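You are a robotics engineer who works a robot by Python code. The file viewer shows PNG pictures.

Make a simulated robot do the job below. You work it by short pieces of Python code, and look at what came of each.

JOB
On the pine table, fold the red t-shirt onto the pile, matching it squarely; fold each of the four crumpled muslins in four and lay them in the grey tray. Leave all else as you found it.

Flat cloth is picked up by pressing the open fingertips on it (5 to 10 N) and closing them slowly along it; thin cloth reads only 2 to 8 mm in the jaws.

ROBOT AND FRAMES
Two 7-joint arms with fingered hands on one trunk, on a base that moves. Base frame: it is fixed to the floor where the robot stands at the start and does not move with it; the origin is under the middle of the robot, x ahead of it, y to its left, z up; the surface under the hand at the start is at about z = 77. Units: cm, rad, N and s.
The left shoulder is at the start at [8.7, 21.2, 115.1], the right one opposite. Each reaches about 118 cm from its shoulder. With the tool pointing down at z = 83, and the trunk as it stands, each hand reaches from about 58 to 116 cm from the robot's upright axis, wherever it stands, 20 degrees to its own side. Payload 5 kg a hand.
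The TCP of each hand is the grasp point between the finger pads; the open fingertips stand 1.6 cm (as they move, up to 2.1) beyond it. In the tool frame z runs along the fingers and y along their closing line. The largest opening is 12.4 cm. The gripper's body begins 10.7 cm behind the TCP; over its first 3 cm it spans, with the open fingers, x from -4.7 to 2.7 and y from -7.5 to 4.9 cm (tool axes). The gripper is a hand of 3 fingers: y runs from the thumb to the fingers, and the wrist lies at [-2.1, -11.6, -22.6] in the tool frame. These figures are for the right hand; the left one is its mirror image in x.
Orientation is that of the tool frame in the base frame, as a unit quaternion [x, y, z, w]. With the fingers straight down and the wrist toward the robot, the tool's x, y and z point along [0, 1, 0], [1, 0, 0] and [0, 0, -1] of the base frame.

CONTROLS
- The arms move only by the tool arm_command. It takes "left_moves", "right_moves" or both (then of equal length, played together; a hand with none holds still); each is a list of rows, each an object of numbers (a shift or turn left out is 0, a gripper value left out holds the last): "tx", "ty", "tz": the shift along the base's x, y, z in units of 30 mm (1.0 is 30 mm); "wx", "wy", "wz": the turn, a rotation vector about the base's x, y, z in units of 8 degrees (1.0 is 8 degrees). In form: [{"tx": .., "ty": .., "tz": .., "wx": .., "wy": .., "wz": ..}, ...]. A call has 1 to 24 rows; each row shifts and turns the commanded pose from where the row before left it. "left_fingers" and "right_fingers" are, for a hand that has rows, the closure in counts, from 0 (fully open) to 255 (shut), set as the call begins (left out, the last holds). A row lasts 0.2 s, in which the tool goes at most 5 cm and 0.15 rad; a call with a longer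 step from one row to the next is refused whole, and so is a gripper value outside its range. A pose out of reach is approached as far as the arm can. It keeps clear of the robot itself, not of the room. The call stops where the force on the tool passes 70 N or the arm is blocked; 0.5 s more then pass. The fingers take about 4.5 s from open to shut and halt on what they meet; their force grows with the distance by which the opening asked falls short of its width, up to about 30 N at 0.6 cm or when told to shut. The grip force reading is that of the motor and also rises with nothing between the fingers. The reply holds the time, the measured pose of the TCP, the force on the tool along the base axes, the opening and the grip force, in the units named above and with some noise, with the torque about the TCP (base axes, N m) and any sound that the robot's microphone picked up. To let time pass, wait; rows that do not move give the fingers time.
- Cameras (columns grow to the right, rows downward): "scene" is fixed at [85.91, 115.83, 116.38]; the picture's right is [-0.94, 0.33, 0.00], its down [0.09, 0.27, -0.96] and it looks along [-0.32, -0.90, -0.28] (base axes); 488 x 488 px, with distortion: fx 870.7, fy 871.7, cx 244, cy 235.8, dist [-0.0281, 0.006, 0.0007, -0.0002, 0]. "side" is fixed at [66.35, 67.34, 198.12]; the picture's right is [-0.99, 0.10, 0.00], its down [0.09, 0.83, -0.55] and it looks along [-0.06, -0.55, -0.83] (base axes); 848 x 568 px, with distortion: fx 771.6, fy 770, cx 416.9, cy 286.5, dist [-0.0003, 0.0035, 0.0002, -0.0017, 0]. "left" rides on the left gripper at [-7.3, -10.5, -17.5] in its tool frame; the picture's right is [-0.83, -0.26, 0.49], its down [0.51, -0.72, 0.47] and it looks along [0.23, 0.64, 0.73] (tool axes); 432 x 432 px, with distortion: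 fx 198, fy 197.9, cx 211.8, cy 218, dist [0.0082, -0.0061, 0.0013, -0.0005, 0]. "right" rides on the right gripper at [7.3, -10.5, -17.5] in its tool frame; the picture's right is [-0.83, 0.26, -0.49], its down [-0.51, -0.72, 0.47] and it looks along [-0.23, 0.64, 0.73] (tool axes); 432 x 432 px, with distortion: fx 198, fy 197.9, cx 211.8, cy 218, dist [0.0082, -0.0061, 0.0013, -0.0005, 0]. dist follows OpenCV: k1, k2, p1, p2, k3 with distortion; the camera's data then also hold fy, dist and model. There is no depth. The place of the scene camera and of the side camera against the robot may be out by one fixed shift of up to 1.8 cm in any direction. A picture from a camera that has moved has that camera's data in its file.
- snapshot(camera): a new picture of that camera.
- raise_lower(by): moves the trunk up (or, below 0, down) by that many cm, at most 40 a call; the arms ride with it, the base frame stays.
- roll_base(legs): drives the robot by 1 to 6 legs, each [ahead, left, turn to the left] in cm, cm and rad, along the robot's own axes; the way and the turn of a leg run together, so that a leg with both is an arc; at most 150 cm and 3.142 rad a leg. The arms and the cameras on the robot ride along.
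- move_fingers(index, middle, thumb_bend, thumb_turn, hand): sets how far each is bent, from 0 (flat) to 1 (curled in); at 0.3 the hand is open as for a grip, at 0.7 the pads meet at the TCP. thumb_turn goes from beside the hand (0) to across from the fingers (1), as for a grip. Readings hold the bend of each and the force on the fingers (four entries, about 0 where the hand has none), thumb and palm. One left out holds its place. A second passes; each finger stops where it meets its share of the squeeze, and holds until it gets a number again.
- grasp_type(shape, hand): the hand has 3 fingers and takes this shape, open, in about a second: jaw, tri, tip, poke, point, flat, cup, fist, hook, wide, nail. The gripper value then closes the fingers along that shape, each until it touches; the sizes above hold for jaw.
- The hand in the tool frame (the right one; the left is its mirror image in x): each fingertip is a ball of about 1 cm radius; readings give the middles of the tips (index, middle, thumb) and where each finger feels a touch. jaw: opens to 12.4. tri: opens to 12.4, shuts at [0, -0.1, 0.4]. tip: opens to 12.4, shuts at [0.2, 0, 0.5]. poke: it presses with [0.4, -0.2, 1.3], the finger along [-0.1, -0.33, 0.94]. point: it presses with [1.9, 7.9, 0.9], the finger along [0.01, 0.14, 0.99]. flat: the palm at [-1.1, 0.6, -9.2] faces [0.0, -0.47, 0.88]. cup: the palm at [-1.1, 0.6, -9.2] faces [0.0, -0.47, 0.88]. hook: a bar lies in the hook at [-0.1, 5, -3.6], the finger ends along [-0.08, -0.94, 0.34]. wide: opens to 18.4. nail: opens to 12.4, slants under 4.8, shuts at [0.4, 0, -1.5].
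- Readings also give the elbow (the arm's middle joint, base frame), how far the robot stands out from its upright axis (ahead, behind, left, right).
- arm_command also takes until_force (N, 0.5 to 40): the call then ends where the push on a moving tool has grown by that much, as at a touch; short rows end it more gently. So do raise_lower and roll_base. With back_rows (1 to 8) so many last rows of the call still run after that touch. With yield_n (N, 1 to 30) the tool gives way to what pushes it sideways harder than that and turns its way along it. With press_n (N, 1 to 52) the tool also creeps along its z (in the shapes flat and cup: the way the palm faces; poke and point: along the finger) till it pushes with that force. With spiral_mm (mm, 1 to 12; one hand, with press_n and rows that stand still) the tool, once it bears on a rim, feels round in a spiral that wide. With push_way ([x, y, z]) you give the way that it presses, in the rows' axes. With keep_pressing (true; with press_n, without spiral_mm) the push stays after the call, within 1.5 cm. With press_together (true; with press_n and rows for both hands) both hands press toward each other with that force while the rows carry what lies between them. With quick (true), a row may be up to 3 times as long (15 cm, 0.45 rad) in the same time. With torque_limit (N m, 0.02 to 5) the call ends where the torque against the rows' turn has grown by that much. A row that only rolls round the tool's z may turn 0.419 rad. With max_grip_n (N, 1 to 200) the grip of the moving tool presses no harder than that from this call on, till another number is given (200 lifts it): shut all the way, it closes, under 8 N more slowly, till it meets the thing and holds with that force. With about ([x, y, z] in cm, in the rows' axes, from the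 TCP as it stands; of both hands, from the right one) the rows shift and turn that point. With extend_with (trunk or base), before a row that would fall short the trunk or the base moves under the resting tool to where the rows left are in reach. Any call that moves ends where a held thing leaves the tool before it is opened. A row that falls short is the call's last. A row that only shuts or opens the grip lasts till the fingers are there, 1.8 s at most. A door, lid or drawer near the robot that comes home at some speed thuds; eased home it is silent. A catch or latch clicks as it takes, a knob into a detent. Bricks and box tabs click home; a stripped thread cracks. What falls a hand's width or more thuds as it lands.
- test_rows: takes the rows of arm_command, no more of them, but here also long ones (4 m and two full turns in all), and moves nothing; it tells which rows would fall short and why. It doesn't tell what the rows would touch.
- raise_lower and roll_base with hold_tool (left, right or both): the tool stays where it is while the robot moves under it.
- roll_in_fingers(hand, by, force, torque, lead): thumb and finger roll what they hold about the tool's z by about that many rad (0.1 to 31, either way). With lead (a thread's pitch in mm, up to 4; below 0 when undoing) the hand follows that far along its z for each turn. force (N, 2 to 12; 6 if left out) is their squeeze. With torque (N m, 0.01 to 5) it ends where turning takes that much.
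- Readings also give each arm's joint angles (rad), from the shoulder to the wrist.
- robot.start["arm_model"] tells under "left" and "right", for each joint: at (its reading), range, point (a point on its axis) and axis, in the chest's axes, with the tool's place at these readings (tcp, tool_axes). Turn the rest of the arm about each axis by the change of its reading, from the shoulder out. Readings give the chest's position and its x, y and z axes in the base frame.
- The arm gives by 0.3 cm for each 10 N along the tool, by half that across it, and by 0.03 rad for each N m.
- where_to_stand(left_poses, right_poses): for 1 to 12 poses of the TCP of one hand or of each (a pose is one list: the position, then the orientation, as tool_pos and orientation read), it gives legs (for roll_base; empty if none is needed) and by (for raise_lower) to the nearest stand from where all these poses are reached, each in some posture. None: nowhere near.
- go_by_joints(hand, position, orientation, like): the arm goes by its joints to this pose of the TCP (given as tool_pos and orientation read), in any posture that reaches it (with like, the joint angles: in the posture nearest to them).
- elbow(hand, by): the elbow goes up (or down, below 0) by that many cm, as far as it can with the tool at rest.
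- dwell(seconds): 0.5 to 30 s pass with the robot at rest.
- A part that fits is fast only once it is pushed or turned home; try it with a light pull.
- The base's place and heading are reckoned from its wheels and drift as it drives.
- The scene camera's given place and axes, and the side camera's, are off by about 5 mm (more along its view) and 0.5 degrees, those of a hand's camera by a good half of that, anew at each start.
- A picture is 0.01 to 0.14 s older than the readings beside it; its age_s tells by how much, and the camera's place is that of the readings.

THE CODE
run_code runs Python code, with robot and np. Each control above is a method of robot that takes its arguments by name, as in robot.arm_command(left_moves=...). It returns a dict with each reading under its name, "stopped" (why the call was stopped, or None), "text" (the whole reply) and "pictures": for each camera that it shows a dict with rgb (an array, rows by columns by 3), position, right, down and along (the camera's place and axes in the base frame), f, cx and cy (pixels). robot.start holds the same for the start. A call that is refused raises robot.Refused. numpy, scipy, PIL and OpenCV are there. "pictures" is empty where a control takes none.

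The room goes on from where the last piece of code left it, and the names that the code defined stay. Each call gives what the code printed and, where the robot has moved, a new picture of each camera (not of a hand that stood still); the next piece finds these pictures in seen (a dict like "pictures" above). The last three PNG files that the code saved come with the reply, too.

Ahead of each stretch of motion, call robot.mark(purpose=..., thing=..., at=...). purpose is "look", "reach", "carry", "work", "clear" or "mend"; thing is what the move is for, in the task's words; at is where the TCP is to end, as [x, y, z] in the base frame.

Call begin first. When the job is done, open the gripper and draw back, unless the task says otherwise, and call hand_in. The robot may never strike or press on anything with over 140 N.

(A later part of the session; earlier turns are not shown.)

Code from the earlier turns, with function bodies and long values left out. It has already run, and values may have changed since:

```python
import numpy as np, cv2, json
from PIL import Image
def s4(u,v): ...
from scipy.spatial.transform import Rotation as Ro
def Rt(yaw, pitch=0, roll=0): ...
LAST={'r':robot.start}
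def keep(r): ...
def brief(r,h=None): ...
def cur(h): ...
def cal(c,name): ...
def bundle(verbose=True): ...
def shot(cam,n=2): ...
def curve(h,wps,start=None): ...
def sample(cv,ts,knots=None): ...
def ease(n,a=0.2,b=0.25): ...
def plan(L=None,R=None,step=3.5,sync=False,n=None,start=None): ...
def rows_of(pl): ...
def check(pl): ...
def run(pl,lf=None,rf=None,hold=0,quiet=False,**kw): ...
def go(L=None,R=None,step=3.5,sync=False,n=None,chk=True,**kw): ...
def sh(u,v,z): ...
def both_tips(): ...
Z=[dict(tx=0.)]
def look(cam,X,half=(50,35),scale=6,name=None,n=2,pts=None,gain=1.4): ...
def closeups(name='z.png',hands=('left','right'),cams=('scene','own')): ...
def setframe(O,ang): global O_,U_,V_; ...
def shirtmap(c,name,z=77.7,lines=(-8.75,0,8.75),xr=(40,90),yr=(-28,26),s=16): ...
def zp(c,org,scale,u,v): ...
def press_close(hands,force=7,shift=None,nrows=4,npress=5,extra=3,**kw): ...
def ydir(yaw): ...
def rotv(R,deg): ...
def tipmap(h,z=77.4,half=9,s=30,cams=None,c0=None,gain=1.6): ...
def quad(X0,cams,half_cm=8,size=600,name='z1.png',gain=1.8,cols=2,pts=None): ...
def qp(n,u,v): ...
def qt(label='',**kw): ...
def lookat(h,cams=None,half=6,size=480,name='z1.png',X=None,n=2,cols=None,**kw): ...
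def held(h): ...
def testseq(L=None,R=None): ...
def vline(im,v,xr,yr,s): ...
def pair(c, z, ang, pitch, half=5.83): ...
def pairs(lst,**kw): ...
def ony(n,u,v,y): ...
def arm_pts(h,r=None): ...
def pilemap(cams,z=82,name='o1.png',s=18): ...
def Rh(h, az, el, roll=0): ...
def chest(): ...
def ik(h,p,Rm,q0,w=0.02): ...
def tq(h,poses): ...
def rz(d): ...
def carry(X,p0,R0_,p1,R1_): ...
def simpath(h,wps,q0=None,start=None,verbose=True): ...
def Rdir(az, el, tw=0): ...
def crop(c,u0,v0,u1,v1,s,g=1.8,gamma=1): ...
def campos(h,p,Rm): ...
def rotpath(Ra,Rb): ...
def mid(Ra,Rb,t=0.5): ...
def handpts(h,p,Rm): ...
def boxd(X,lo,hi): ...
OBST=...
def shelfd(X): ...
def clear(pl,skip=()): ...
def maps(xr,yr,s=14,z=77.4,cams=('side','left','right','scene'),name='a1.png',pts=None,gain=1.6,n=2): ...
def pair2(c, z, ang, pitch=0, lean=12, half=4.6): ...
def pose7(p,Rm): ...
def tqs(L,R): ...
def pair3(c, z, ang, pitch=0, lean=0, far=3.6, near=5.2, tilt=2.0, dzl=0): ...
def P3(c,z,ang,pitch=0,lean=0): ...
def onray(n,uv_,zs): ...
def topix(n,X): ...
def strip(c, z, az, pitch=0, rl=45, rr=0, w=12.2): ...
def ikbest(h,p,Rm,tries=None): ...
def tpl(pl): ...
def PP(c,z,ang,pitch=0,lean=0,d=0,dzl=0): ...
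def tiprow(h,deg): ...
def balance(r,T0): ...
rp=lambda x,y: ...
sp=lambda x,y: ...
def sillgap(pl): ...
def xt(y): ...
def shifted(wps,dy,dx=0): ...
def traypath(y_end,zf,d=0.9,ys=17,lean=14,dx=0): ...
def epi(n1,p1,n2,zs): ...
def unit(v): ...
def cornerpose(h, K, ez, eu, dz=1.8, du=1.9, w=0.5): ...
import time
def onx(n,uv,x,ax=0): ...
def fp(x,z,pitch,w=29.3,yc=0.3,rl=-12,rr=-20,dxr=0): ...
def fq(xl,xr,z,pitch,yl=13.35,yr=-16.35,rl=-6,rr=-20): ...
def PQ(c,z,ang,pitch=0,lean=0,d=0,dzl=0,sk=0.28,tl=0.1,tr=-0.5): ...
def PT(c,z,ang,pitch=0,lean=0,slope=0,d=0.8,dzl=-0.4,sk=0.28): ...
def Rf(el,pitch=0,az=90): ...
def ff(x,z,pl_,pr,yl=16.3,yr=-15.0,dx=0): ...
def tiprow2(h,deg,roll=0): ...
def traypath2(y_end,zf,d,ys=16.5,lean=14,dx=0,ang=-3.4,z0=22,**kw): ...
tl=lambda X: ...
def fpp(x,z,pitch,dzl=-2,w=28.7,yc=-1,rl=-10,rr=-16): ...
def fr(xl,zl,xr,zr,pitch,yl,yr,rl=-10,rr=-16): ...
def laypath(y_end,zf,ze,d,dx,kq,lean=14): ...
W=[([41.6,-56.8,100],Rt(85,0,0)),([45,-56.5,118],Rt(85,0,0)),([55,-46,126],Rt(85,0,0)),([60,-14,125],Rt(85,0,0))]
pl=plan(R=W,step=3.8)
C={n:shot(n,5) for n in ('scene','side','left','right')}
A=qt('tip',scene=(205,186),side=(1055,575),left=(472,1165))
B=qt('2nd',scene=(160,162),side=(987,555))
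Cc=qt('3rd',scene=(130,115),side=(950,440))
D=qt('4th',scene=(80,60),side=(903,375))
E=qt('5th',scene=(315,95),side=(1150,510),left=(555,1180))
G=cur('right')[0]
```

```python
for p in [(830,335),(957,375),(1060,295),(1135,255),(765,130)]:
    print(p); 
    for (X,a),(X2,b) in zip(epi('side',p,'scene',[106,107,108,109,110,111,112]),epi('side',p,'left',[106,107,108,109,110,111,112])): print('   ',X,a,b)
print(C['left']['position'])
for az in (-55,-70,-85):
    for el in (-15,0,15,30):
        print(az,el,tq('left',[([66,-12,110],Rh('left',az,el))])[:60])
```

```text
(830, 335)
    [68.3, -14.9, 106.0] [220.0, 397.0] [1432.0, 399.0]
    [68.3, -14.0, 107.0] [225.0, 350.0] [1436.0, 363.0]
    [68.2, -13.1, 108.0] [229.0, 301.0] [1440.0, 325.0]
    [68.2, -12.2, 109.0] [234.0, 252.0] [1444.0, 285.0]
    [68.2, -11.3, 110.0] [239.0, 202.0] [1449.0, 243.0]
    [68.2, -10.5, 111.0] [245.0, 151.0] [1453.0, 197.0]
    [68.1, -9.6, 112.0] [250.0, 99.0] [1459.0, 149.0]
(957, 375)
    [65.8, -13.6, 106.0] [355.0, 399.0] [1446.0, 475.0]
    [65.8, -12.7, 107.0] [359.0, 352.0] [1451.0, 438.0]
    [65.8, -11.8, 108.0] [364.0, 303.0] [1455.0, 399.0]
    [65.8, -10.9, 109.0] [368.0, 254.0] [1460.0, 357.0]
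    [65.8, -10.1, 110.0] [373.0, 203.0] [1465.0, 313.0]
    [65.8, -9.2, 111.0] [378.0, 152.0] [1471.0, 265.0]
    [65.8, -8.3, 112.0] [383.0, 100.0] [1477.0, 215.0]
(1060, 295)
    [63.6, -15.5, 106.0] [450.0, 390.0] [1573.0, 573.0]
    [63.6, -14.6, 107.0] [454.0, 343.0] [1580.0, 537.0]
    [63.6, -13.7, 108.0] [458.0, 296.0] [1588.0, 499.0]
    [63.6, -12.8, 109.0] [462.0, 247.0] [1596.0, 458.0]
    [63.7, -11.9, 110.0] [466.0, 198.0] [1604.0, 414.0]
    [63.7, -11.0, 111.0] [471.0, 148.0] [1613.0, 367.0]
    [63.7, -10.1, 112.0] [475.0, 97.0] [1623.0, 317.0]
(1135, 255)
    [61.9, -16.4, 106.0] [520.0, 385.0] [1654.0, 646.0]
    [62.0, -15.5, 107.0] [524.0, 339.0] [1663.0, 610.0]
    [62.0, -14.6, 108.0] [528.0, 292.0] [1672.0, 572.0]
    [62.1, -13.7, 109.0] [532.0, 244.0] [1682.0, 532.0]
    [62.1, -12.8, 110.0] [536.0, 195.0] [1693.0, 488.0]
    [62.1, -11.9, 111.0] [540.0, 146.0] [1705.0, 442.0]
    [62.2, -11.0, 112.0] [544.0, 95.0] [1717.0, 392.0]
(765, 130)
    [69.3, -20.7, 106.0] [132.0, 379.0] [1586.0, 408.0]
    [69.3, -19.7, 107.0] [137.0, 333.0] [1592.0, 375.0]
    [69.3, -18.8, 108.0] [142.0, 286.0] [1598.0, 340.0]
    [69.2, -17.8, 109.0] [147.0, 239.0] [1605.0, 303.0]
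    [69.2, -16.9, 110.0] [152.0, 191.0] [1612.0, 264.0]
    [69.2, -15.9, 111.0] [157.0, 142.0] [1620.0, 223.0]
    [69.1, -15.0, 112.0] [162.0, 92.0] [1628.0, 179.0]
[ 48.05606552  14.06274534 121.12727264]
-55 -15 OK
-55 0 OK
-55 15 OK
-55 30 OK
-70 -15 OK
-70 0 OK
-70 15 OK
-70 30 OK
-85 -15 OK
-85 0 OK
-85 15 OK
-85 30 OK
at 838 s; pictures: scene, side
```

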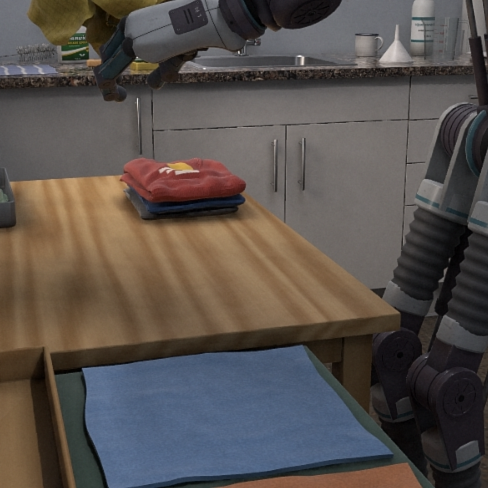

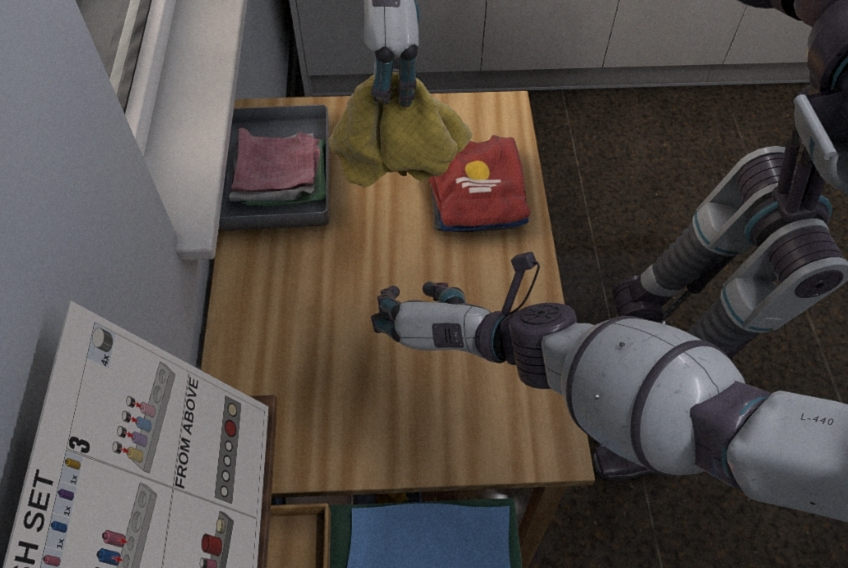

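```python
print(OBST)
K=np.array([67.35,-11.8,106.9]); e1=unit([-0.61,0.14,0.78]); e2=unit([0.23,-0.87,0.43])
pg,Rg=cornerpose('left',K,e2,e1,2.2,2.2); print(pg,Rg)
pl=plan(L=[(pg-7*Rg[:,2],Rg)]); print(tpl(pl)); clear(pl)
```

```text
{'shelf': ([79.4, 21.7, 103], [110, 90, 150]), 'sill': ([90.3, -90, 89.5], [110, -13, 93.5]), 'wall': ([97.5, -90, 70], [120, 90, 200]), 'table': ([28, -64, 60], [97, 26, 77.1]), 'pile': ([34, -46, 77], [52, -24, 85.5])}
[ 66.54448773 -13.35498181 109.47161069] [[ 0.61971252  0.74273707  0.25357058]
 [-0.17244011  0.44405382 -0.87925003]
 [-0.76565057  0.50115651  0.40326338]]
OK
left {'table': (5.5, 'wrist', 10)}
at 838 s; pictures: scene, side
```

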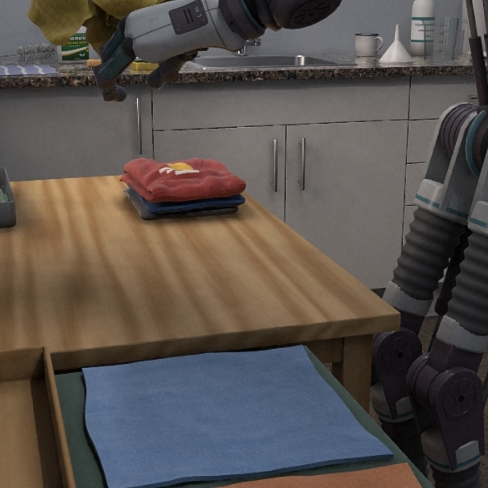

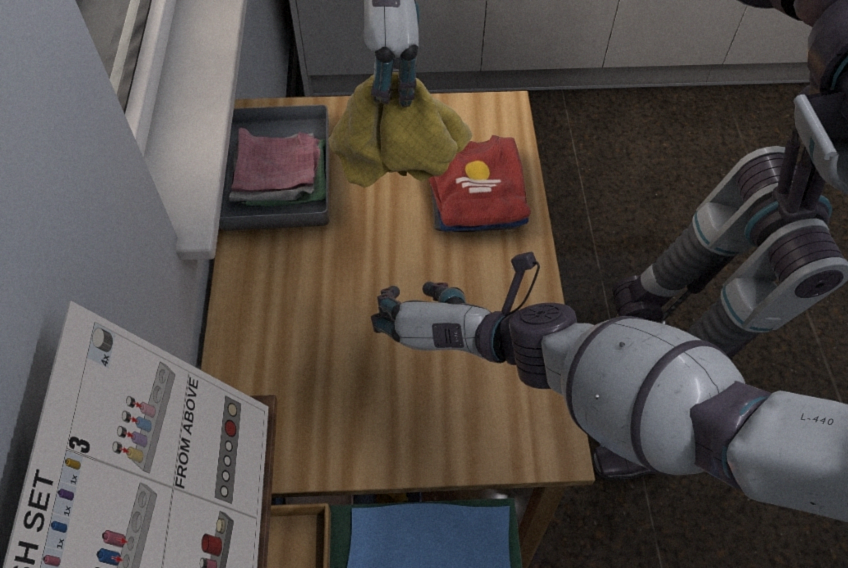

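```python
Rg2=Ro.from_rotvec(np.radians(10)*Rg[:,1]).as_matrix()@Rg; print(Rg2[:,2])
Rg3=Ro.from_rotvec(np.radians(-10)*Rg[:,1]).as_matrix()@Rg; print(Rg3[:,2])
for Q in (Rg,Rg2,Rg3): simpath('left',[(pg-7*Q[:,2],Q),(pg,Q)])
print(LAST['r']['left_elbow'],LAST['r']['left_joint angles'])
```

```text
[ 0.35733022 -0.89583615  0.26418307]
[ 0.14210632 -0.83594833  0.53009073]
l [ 64.8  -7.2 106.6] e=0.00 q [ 1.35  0.7  -2.03  1.65  1.56  1.45  0.89] elb [ 37.  38. 119.] wr [52.  7. 90.]
l [ 66.5 -13.4 109.5] e=0.00 q [ 1.37  0.61 -1.99  1.66  1.62  1.4   0.82] elb [ 39.  34. 119.] wr [54.  1. 93.]
l [ 64.   -7.1 107.6] e=0.00 q [ 1.42  0.77 -2.08  1.81  1.68  1.36  0.7 ] elb [ 36.  40. 122.] wr [49.  8. 94.]
l [ 66.5 -13.4 109.5] e=0.00 q [ 1.43  0.66 -2.03  1.78  1.76  1.32  0.63] elb [ 39.  36. 121.] wr [51.  2. 96.]
l [ 65.5  -7.5 105.8] e=0.00 q [ 1.28  0.62 -1.97  1.49  1.46  1.55  1.07] elb [ 38.  34. 115.] wr [55.  6. 87.]
l [ 66.5 -13.4 109.5] e=0.00 q [ 1.31  0.55 -1.94  1.53  1.51  1.49  0.99] elb [ 40.  32. 116.] wr [56. -0. 90.]
[23.9, 51.61, 142.3] [2.185, 1.122, -2.573, 2.169, 2.745, 0.342, -0.052]
at 838 s; pictures: none, as the robot has not moved
```

```python
Rg=Rg2
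robot.mark(purpose='reach',thing='corner of the yellow muslin',at=pg.round(1).tolist())
r=go(L=[(pg-6.5*Rg[:,2],Rg)],lf=185)
C={n:shot(n,4) for n in ('scene','side','left')}
quad(pg,C,9,600,'q.png',cols=3,pts=np.array([K,pg,[68.2,-13.1,108.1],[65.8,-11.8,108],[63.7,-11.3,110.7],[69.2,-16.9,110]]))
```

```text
t=840.4 stop=None 
 l p=[64.23, -7.62, 107.75] F=[-1.2, 1.1, 0.6] open=3.46 gf=0.0 ff=[0.0, 0.0, 0.0, 0.0, 0.1, 0.0] elb=[34.0, 41.0, 119.0]
at 841 s; pictures: scene, left, side, q.png
```

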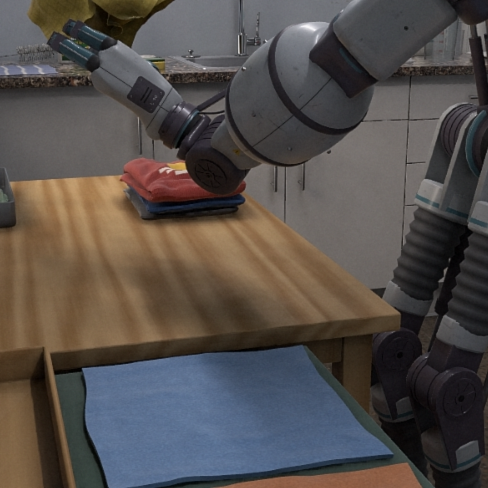

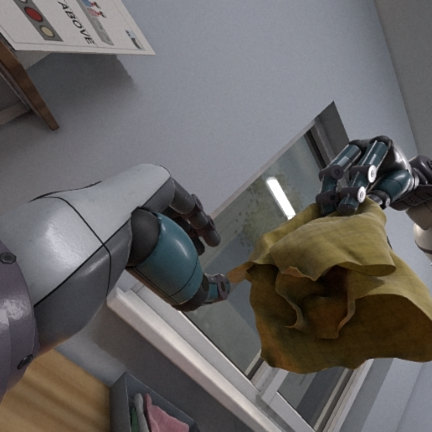

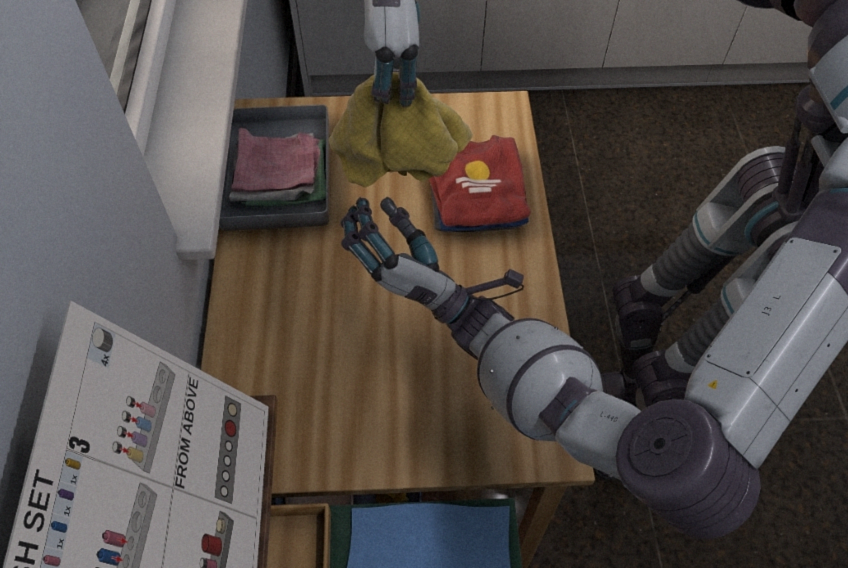

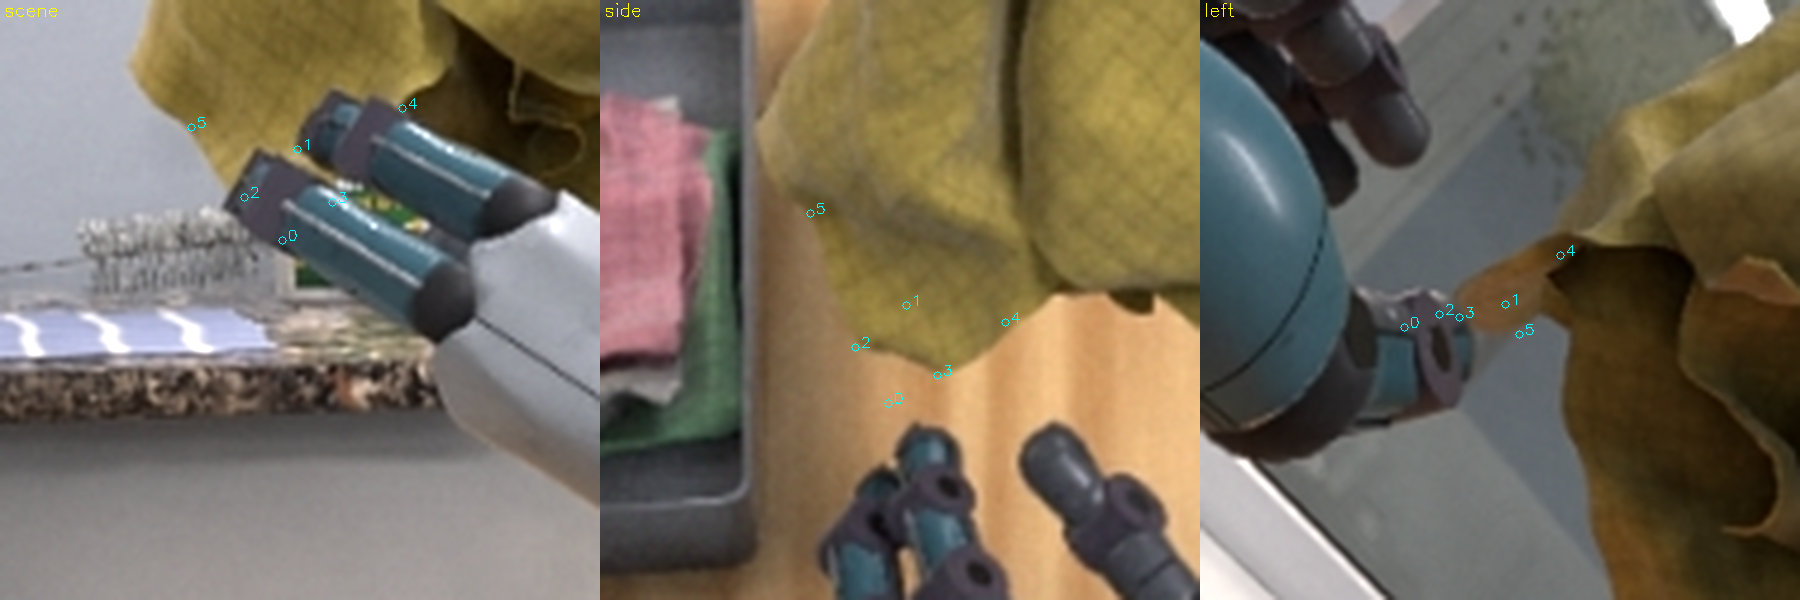

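```python
r=go(L=[(pg+0.2*Rg[:,2],Rg)],step=2.0)
C={n:shot(n,4) for n in ('scene','side','left')}
quad(pg,C,7,600,'q.png',cols=3)
```

```text
t=841.9 stop=None 
 l p=[66.61, -13.46, 109.56] F=[-1.1, 1.0, 0.8] open=3.46 gf=0.1 ff=[0.0, 0.0, 0.0, 0.0, 0.1, 0.0] elb=[37.0, 37.0, 119.0]
at 843 s; pictures: scene, left, side, q.png
```

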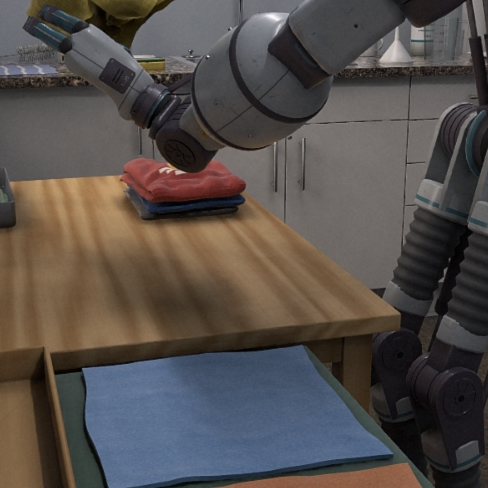

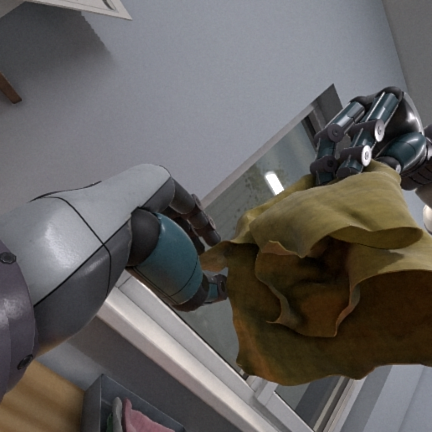

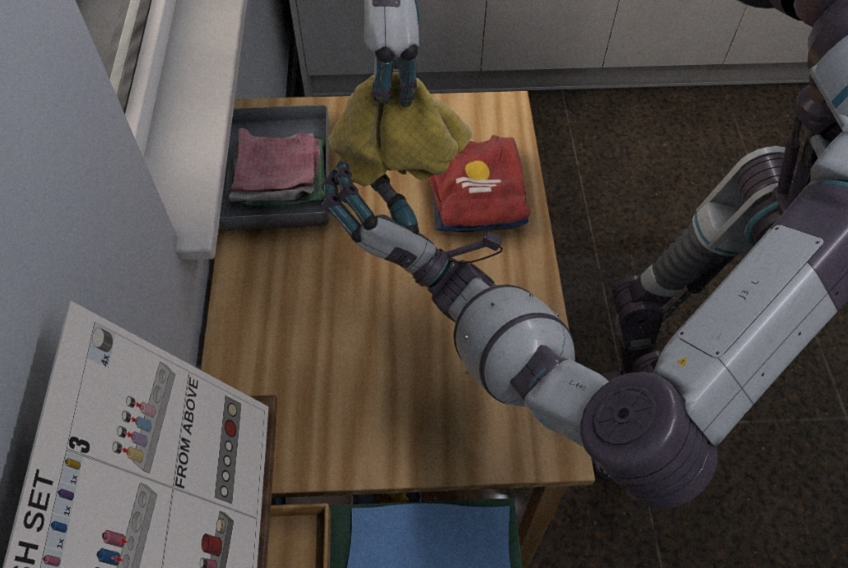

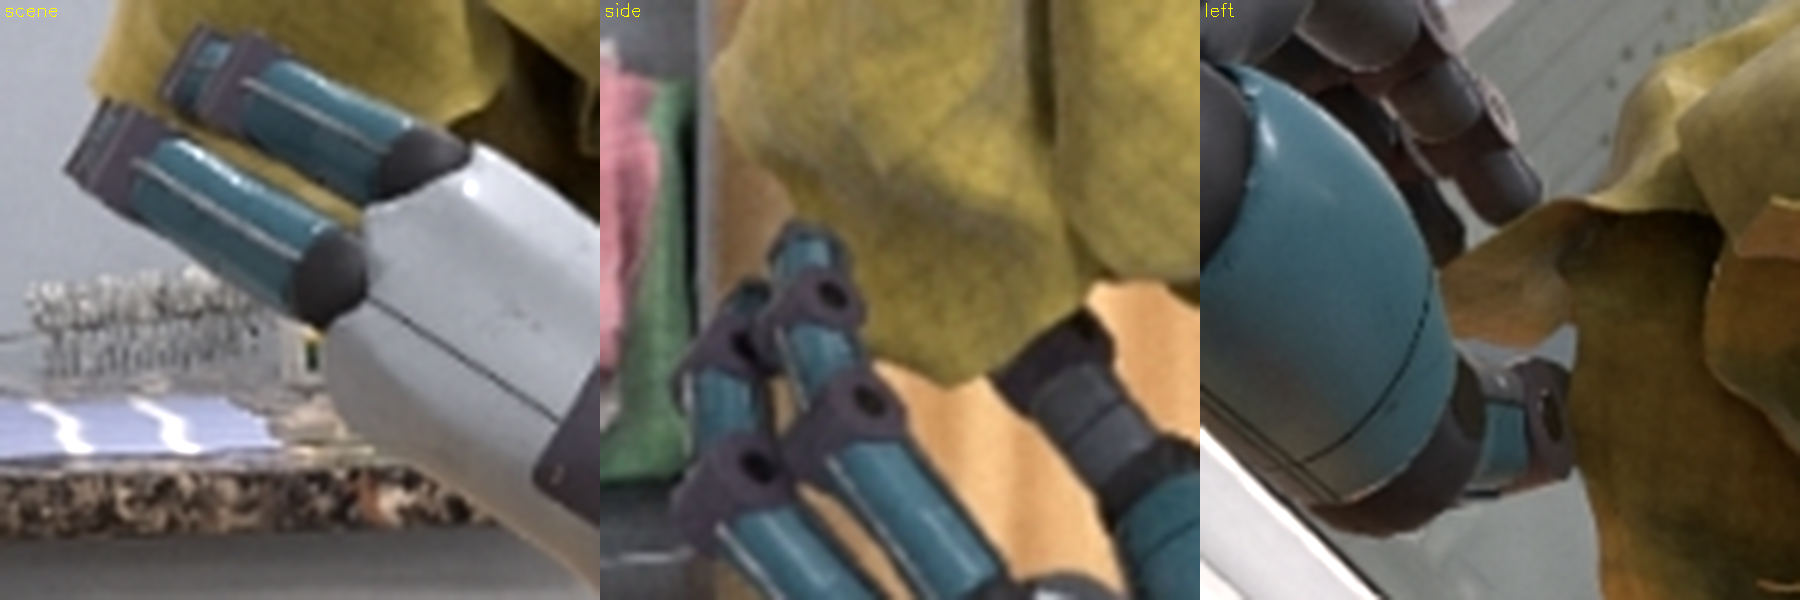

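```python
r=keep(robot.arm_command(left_moves=Z*6,left_fingers=255)); brief(r,'left')
C={n:shot(n,4) for n in ('scene','side','left')}
quad(pg,C,7,600,'q.png',cols=3)
Image.fromarray(np.clip(cv2.resize(C['left']['rgb'][130:432,130:432],None,fx=3.5,fy=3.5,interpolation=cv2.INTER_LANCZOS4)*2.0,0,255).astype(np.uint8)).save('l.png')
```

```text
t=845.2 stop=None 
 l p=[66.62, -13.45, 109.56] F=[-0.9, 1.0, 0.6] open=0.00 gf=29.5 ff=[0.0, 0.1, 0.0, 0.1, 0.0, 0.0] elb=[37.0, 37.0, 119.0]
at 846 s; pictures: scene, left, side, q.png, l.png
```

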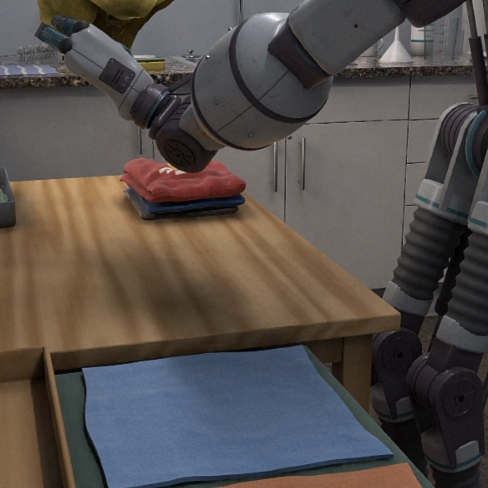

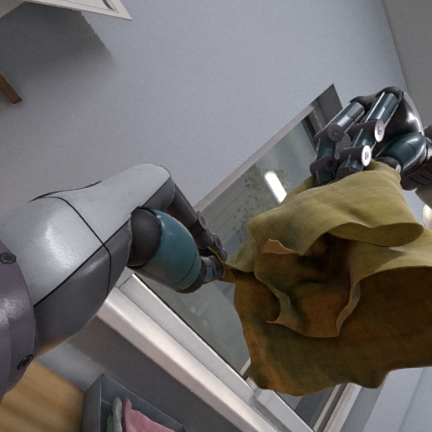

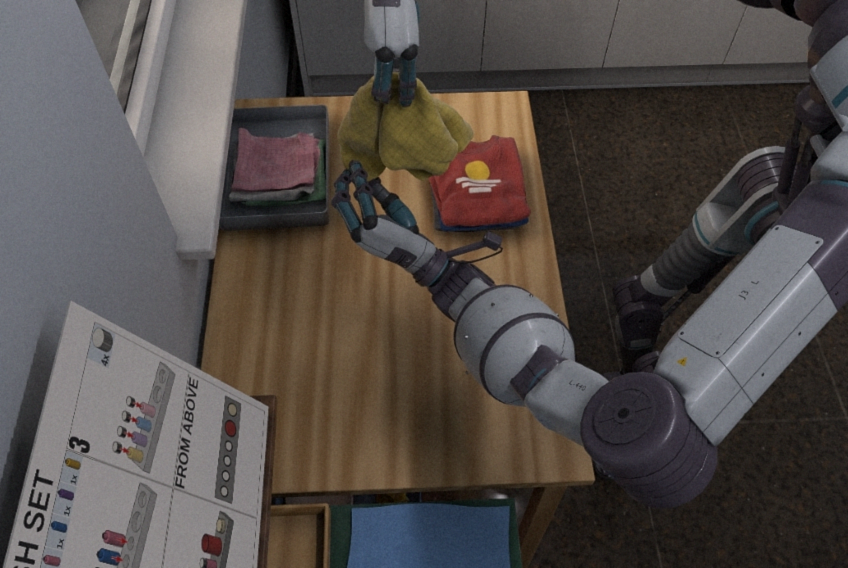

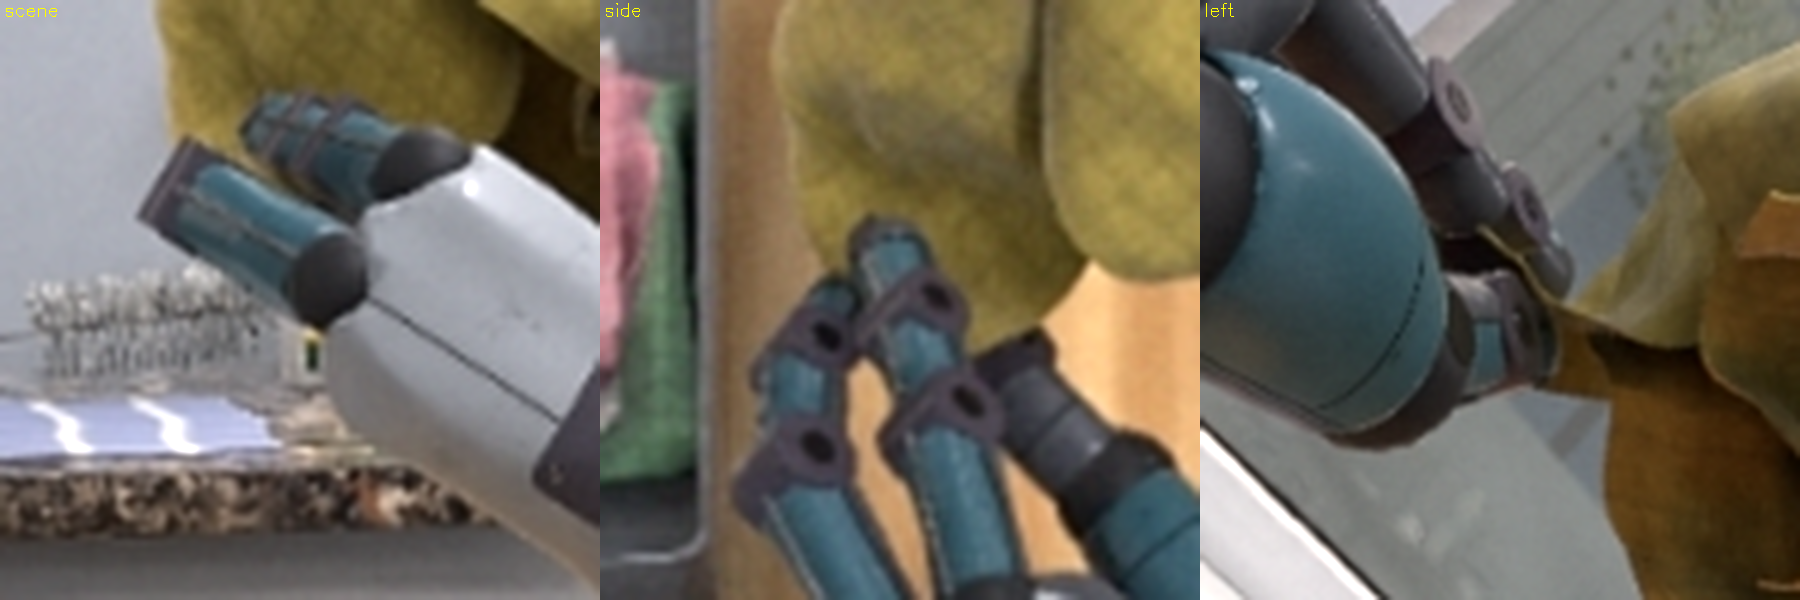

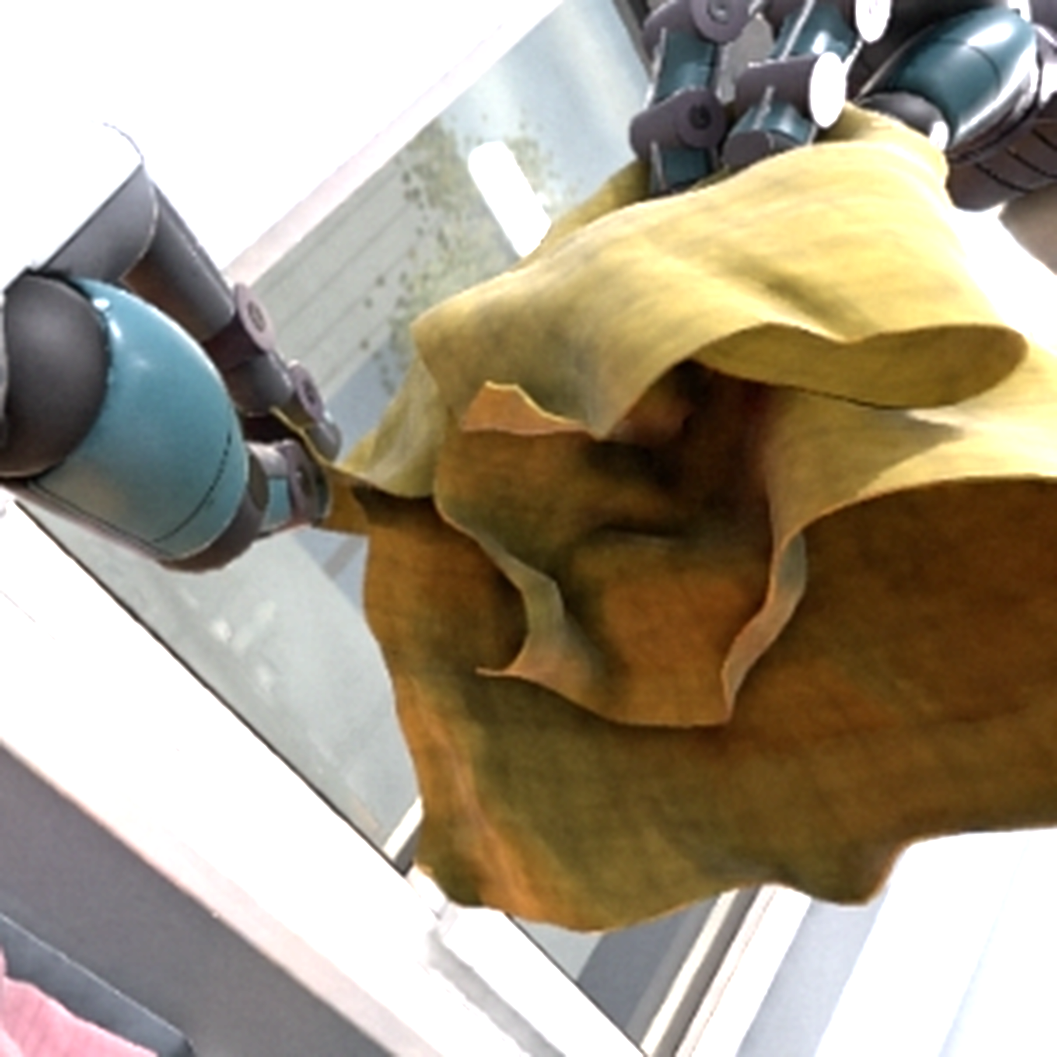

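```python
L1=[([65,-5,114],Rh('left',-80,0)),([62,0,122],Rh('left',-92,-38))]
L2=[([59,2,129],Rt(-25,0,-22)),([58,2,131],Rt(-15,0,-10))]
simpath('left',L1+L2)
R2=[([59,-22,124],Rt(88,0,0)),([57,-30,118],Rh('right',100,-50))]
simpath('right',R2)
print(tq('left',L1+L2)); print(tq('right',R2))
```

```text
l [ 65.  -5. 114.] e=0.00 q [ 1.66  1.04 -2.    2.06  1.96  0.55  0.93] elb [ 29.  49. 131.] wr [ 50.  15. 112.]
l [ 62.   0. 122.] e=0.00 q [ 2.39  1.1  -2.36  2.15  1.33 -0.21  1.52] elb [ 23.  51. 148.] wr [ 51.  19. 134.]
l [ 59.   2. 129.] e=0.00 q [ 2.5   1.05 -2.15  2.08  1.89 -0.74  0.61] elb [ 23.  49. 152.] wr [ 53.  16. 149.]
l [ 58.   2. 131.] e=0.00 q [ 2.65  0.96 -2.2   2.18  1.6  -0.88  1.  ] elb [ 23.  47. 158.] wr [ 48.  11. 153.]
r [ 59. -22. 124.] e=0.00 q [ 2.07  0.9  -1.73  1.9   2.14 -1.05 -0.65] elb [ 33. -68. 145.] wr [ 61. -34. 147.]
r [ 57. -30. 118.] e=0.00 q [ 2.11  1.32 -2.    2.19  1.62 -0.53  0.9 ] elb [ 17. -79. 140.] wr [ 48. -48. 134.]
OK
OK
at 846 s; pictures: scene, side
```

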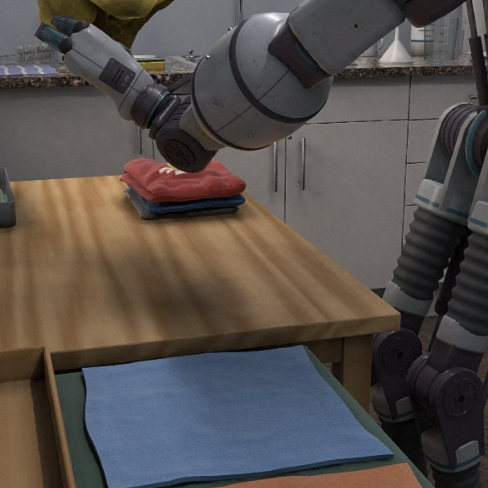

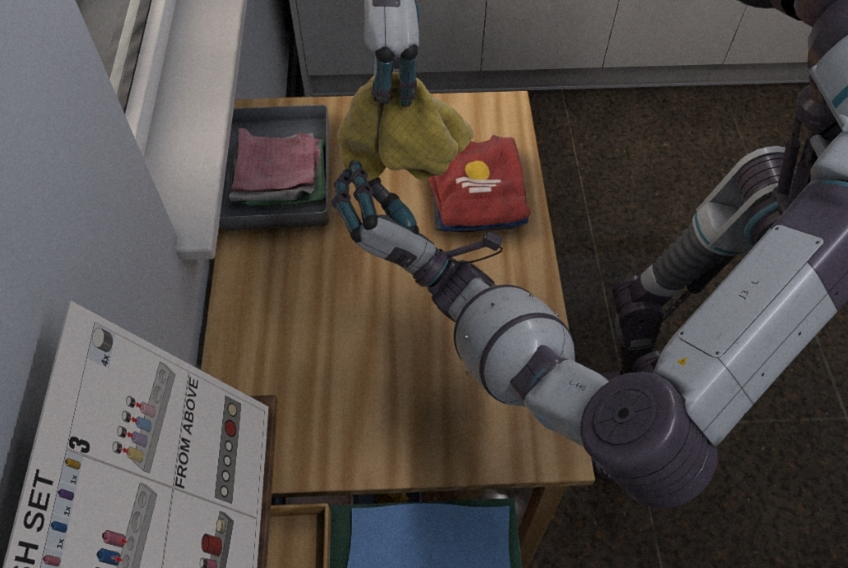

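```python
robot.mark(purpose='work',thing='yellow muslin (hang it from its corner)',at=[58,2,131])
r=go(L=L1+[([60,1.5,127],Rt(-25,0,-28))],step=3.2)
if r['left_gripper_force']>20 and not r['stopped']:
    r=keep(robot.arm_command(right_moves=Z*3,right_fingers=185))
    r=go(L=[([58,2,131],Rt(-15,0,-10))],R=[([59,-22,125],Rt(88,0,0)),([57,-28,116],Rh('right',100,-45))],step=3.2)
    time.sleep(2.5)
    C={n:shot(n,3) for n in ('scene','side','left','right')}
    quad([58,2,106],C,27,800,'q.png')
```

```text
t=851.8 stop=None 
 l p=[60.06, 1.43, 126.93] F=[-0.4, -0.5, 0.3] open=0.00 gf=29.9 ff=[0.0, 0.1, 0.0, 0.0, 0.0, 0.0] elb=[31.0, 43.0, 118.0]
t=857.6 stop=None 
 l p=[58.0, 1.97, 131.0] F=[-1.1, 0.3, 0.5] open=0.00 gf=30.1 ff=[0.1, 0.0, 0.1, 0.0, 0.1, 0.1] elb=[35.0, 42.0, 125.0] 
 r p=[56.96, -27.96, 116.0] F=[-0.4, -0.7, 0.7] open=3.60 gf=0.1 ff=[0.0, 0.0, 0.0, 0.1, 0.1, 0.1] elb=[18.0, -78.0, 140.0]
at 859 s; pictures: scene, right, left, side, q.png
```

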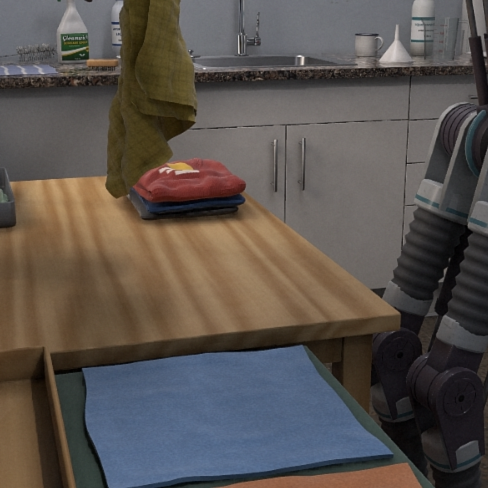

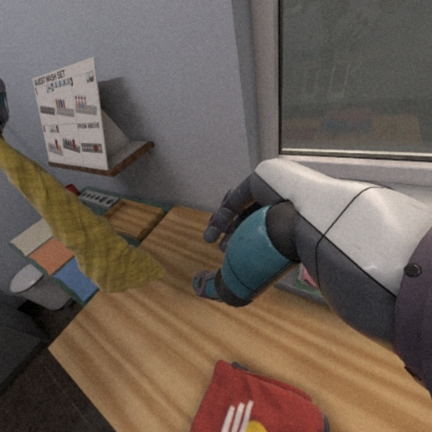

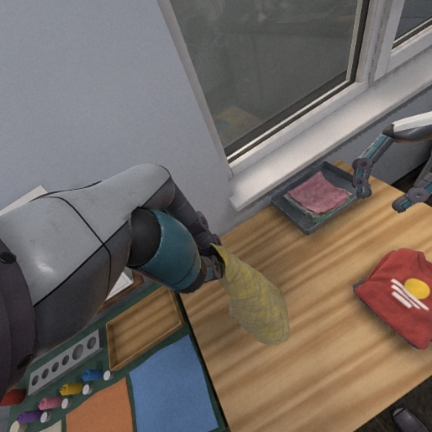

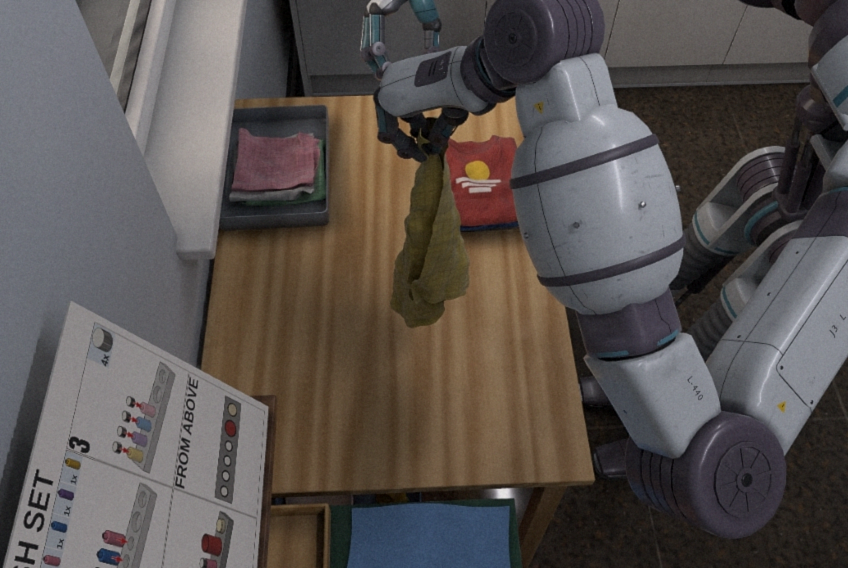

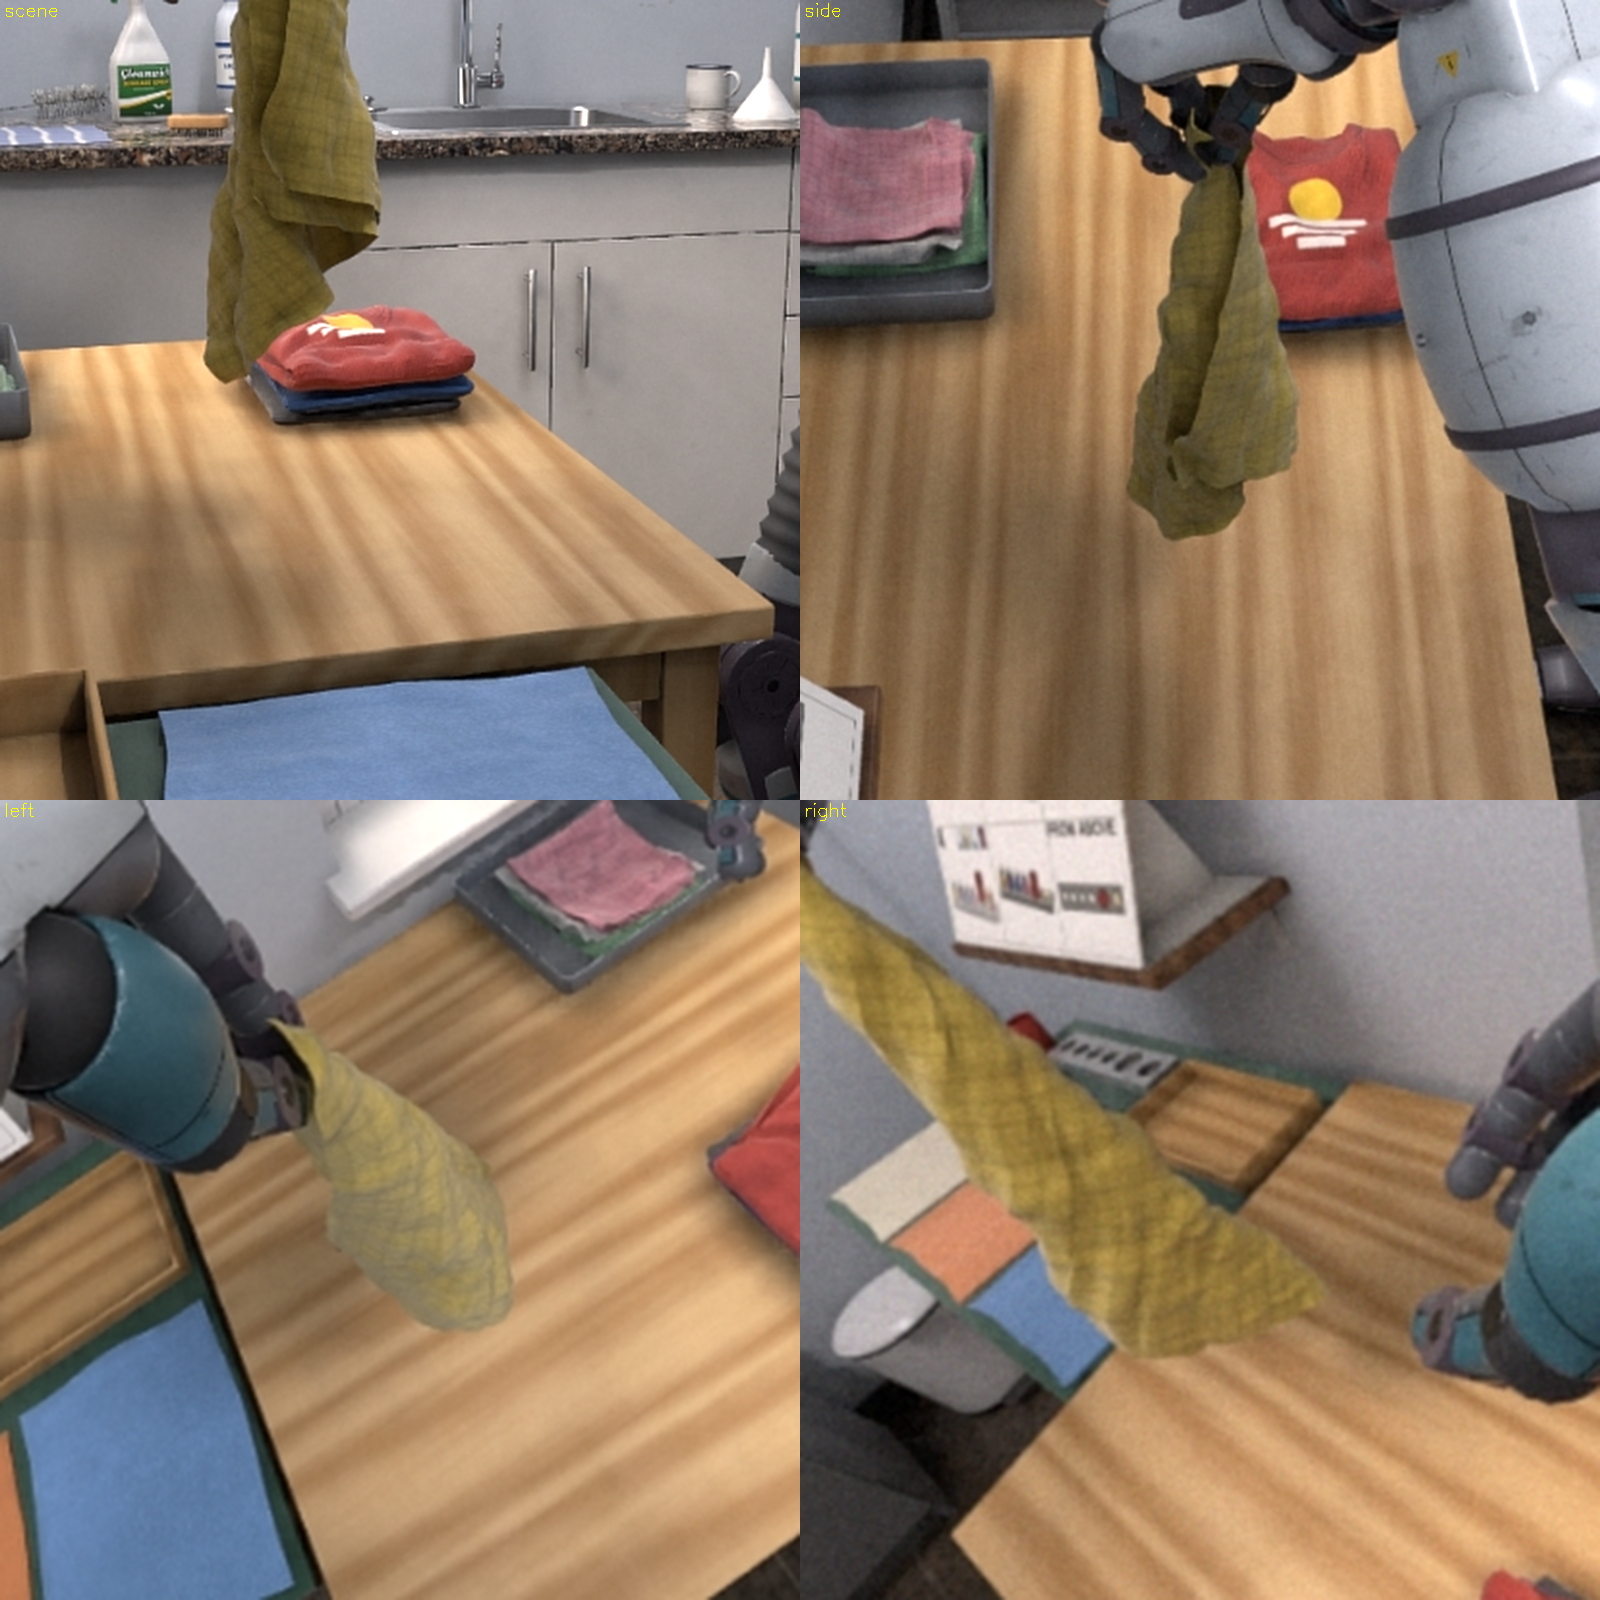

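```python
print(LAST['r']['left_joint angles'],LAST['r']['right_joint angles'])
print([j['range'] for j in robot.start['arm_model']['left']['joints']] if 'joints' in robot.start['arm_model']['left'] else robot.start['arm_model']['left'])
C={n:shot(n,6) for n in ('scene','side')}
quad([57,4,99],C,13,880,'q.png',gain=2.4)
```

```text
[1.36, 0.808, -0.634, 2.173, 1.241, -1.723, 0.874] [2.1, 1.286, -2.08, 2.183, 1.644, -0.394, 0.901]
{'at': [1.34443, 0.86394, -0.41923, 2.05233, 0.84544, -1.69908, 0.62675], 'range': [[-1.15192, 2.96706], [-0.40143, 2.56563], [-2.56563, 2.56563], [0.03491, 2.51327], [-2.86234, 2.86234], [-2.00713, 2.00713], [-3.00197, 3.00197]], 'point': [[2.0, 12.79, 0.0], [2.0, 21.17, 0.0], [11.08, 32.09, -2.09], [34.1, 56.6, -4.03], [39.15, 50.29, 8.11], [43.83, 32.68, 31.98], [48.99, 32.67, 30.07]], 'axis': [[0.0, -1.0, 0.0], [0.2244, 0.0, 0.9745], [-0.6329, -0.7604, 0.1457], [0.5855, -0.5932, -0.5525], [-0.1558, 0.5865, -0.7948], [-0.2069, -0.8062, -0.5543], [-0.938, 0.0024, 0.3466]], 'slides': [False, False, False, False, False, False, False], 'tcp': [65.76, 30.52, 19.25], 'tool_axes': [[0.0044, 1.0, 0.0051], [0.8413, -0.0065, 0.5405], [0.5405, 0.0019, -0.8413]]}
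at 859 s; pictures: q.png
```

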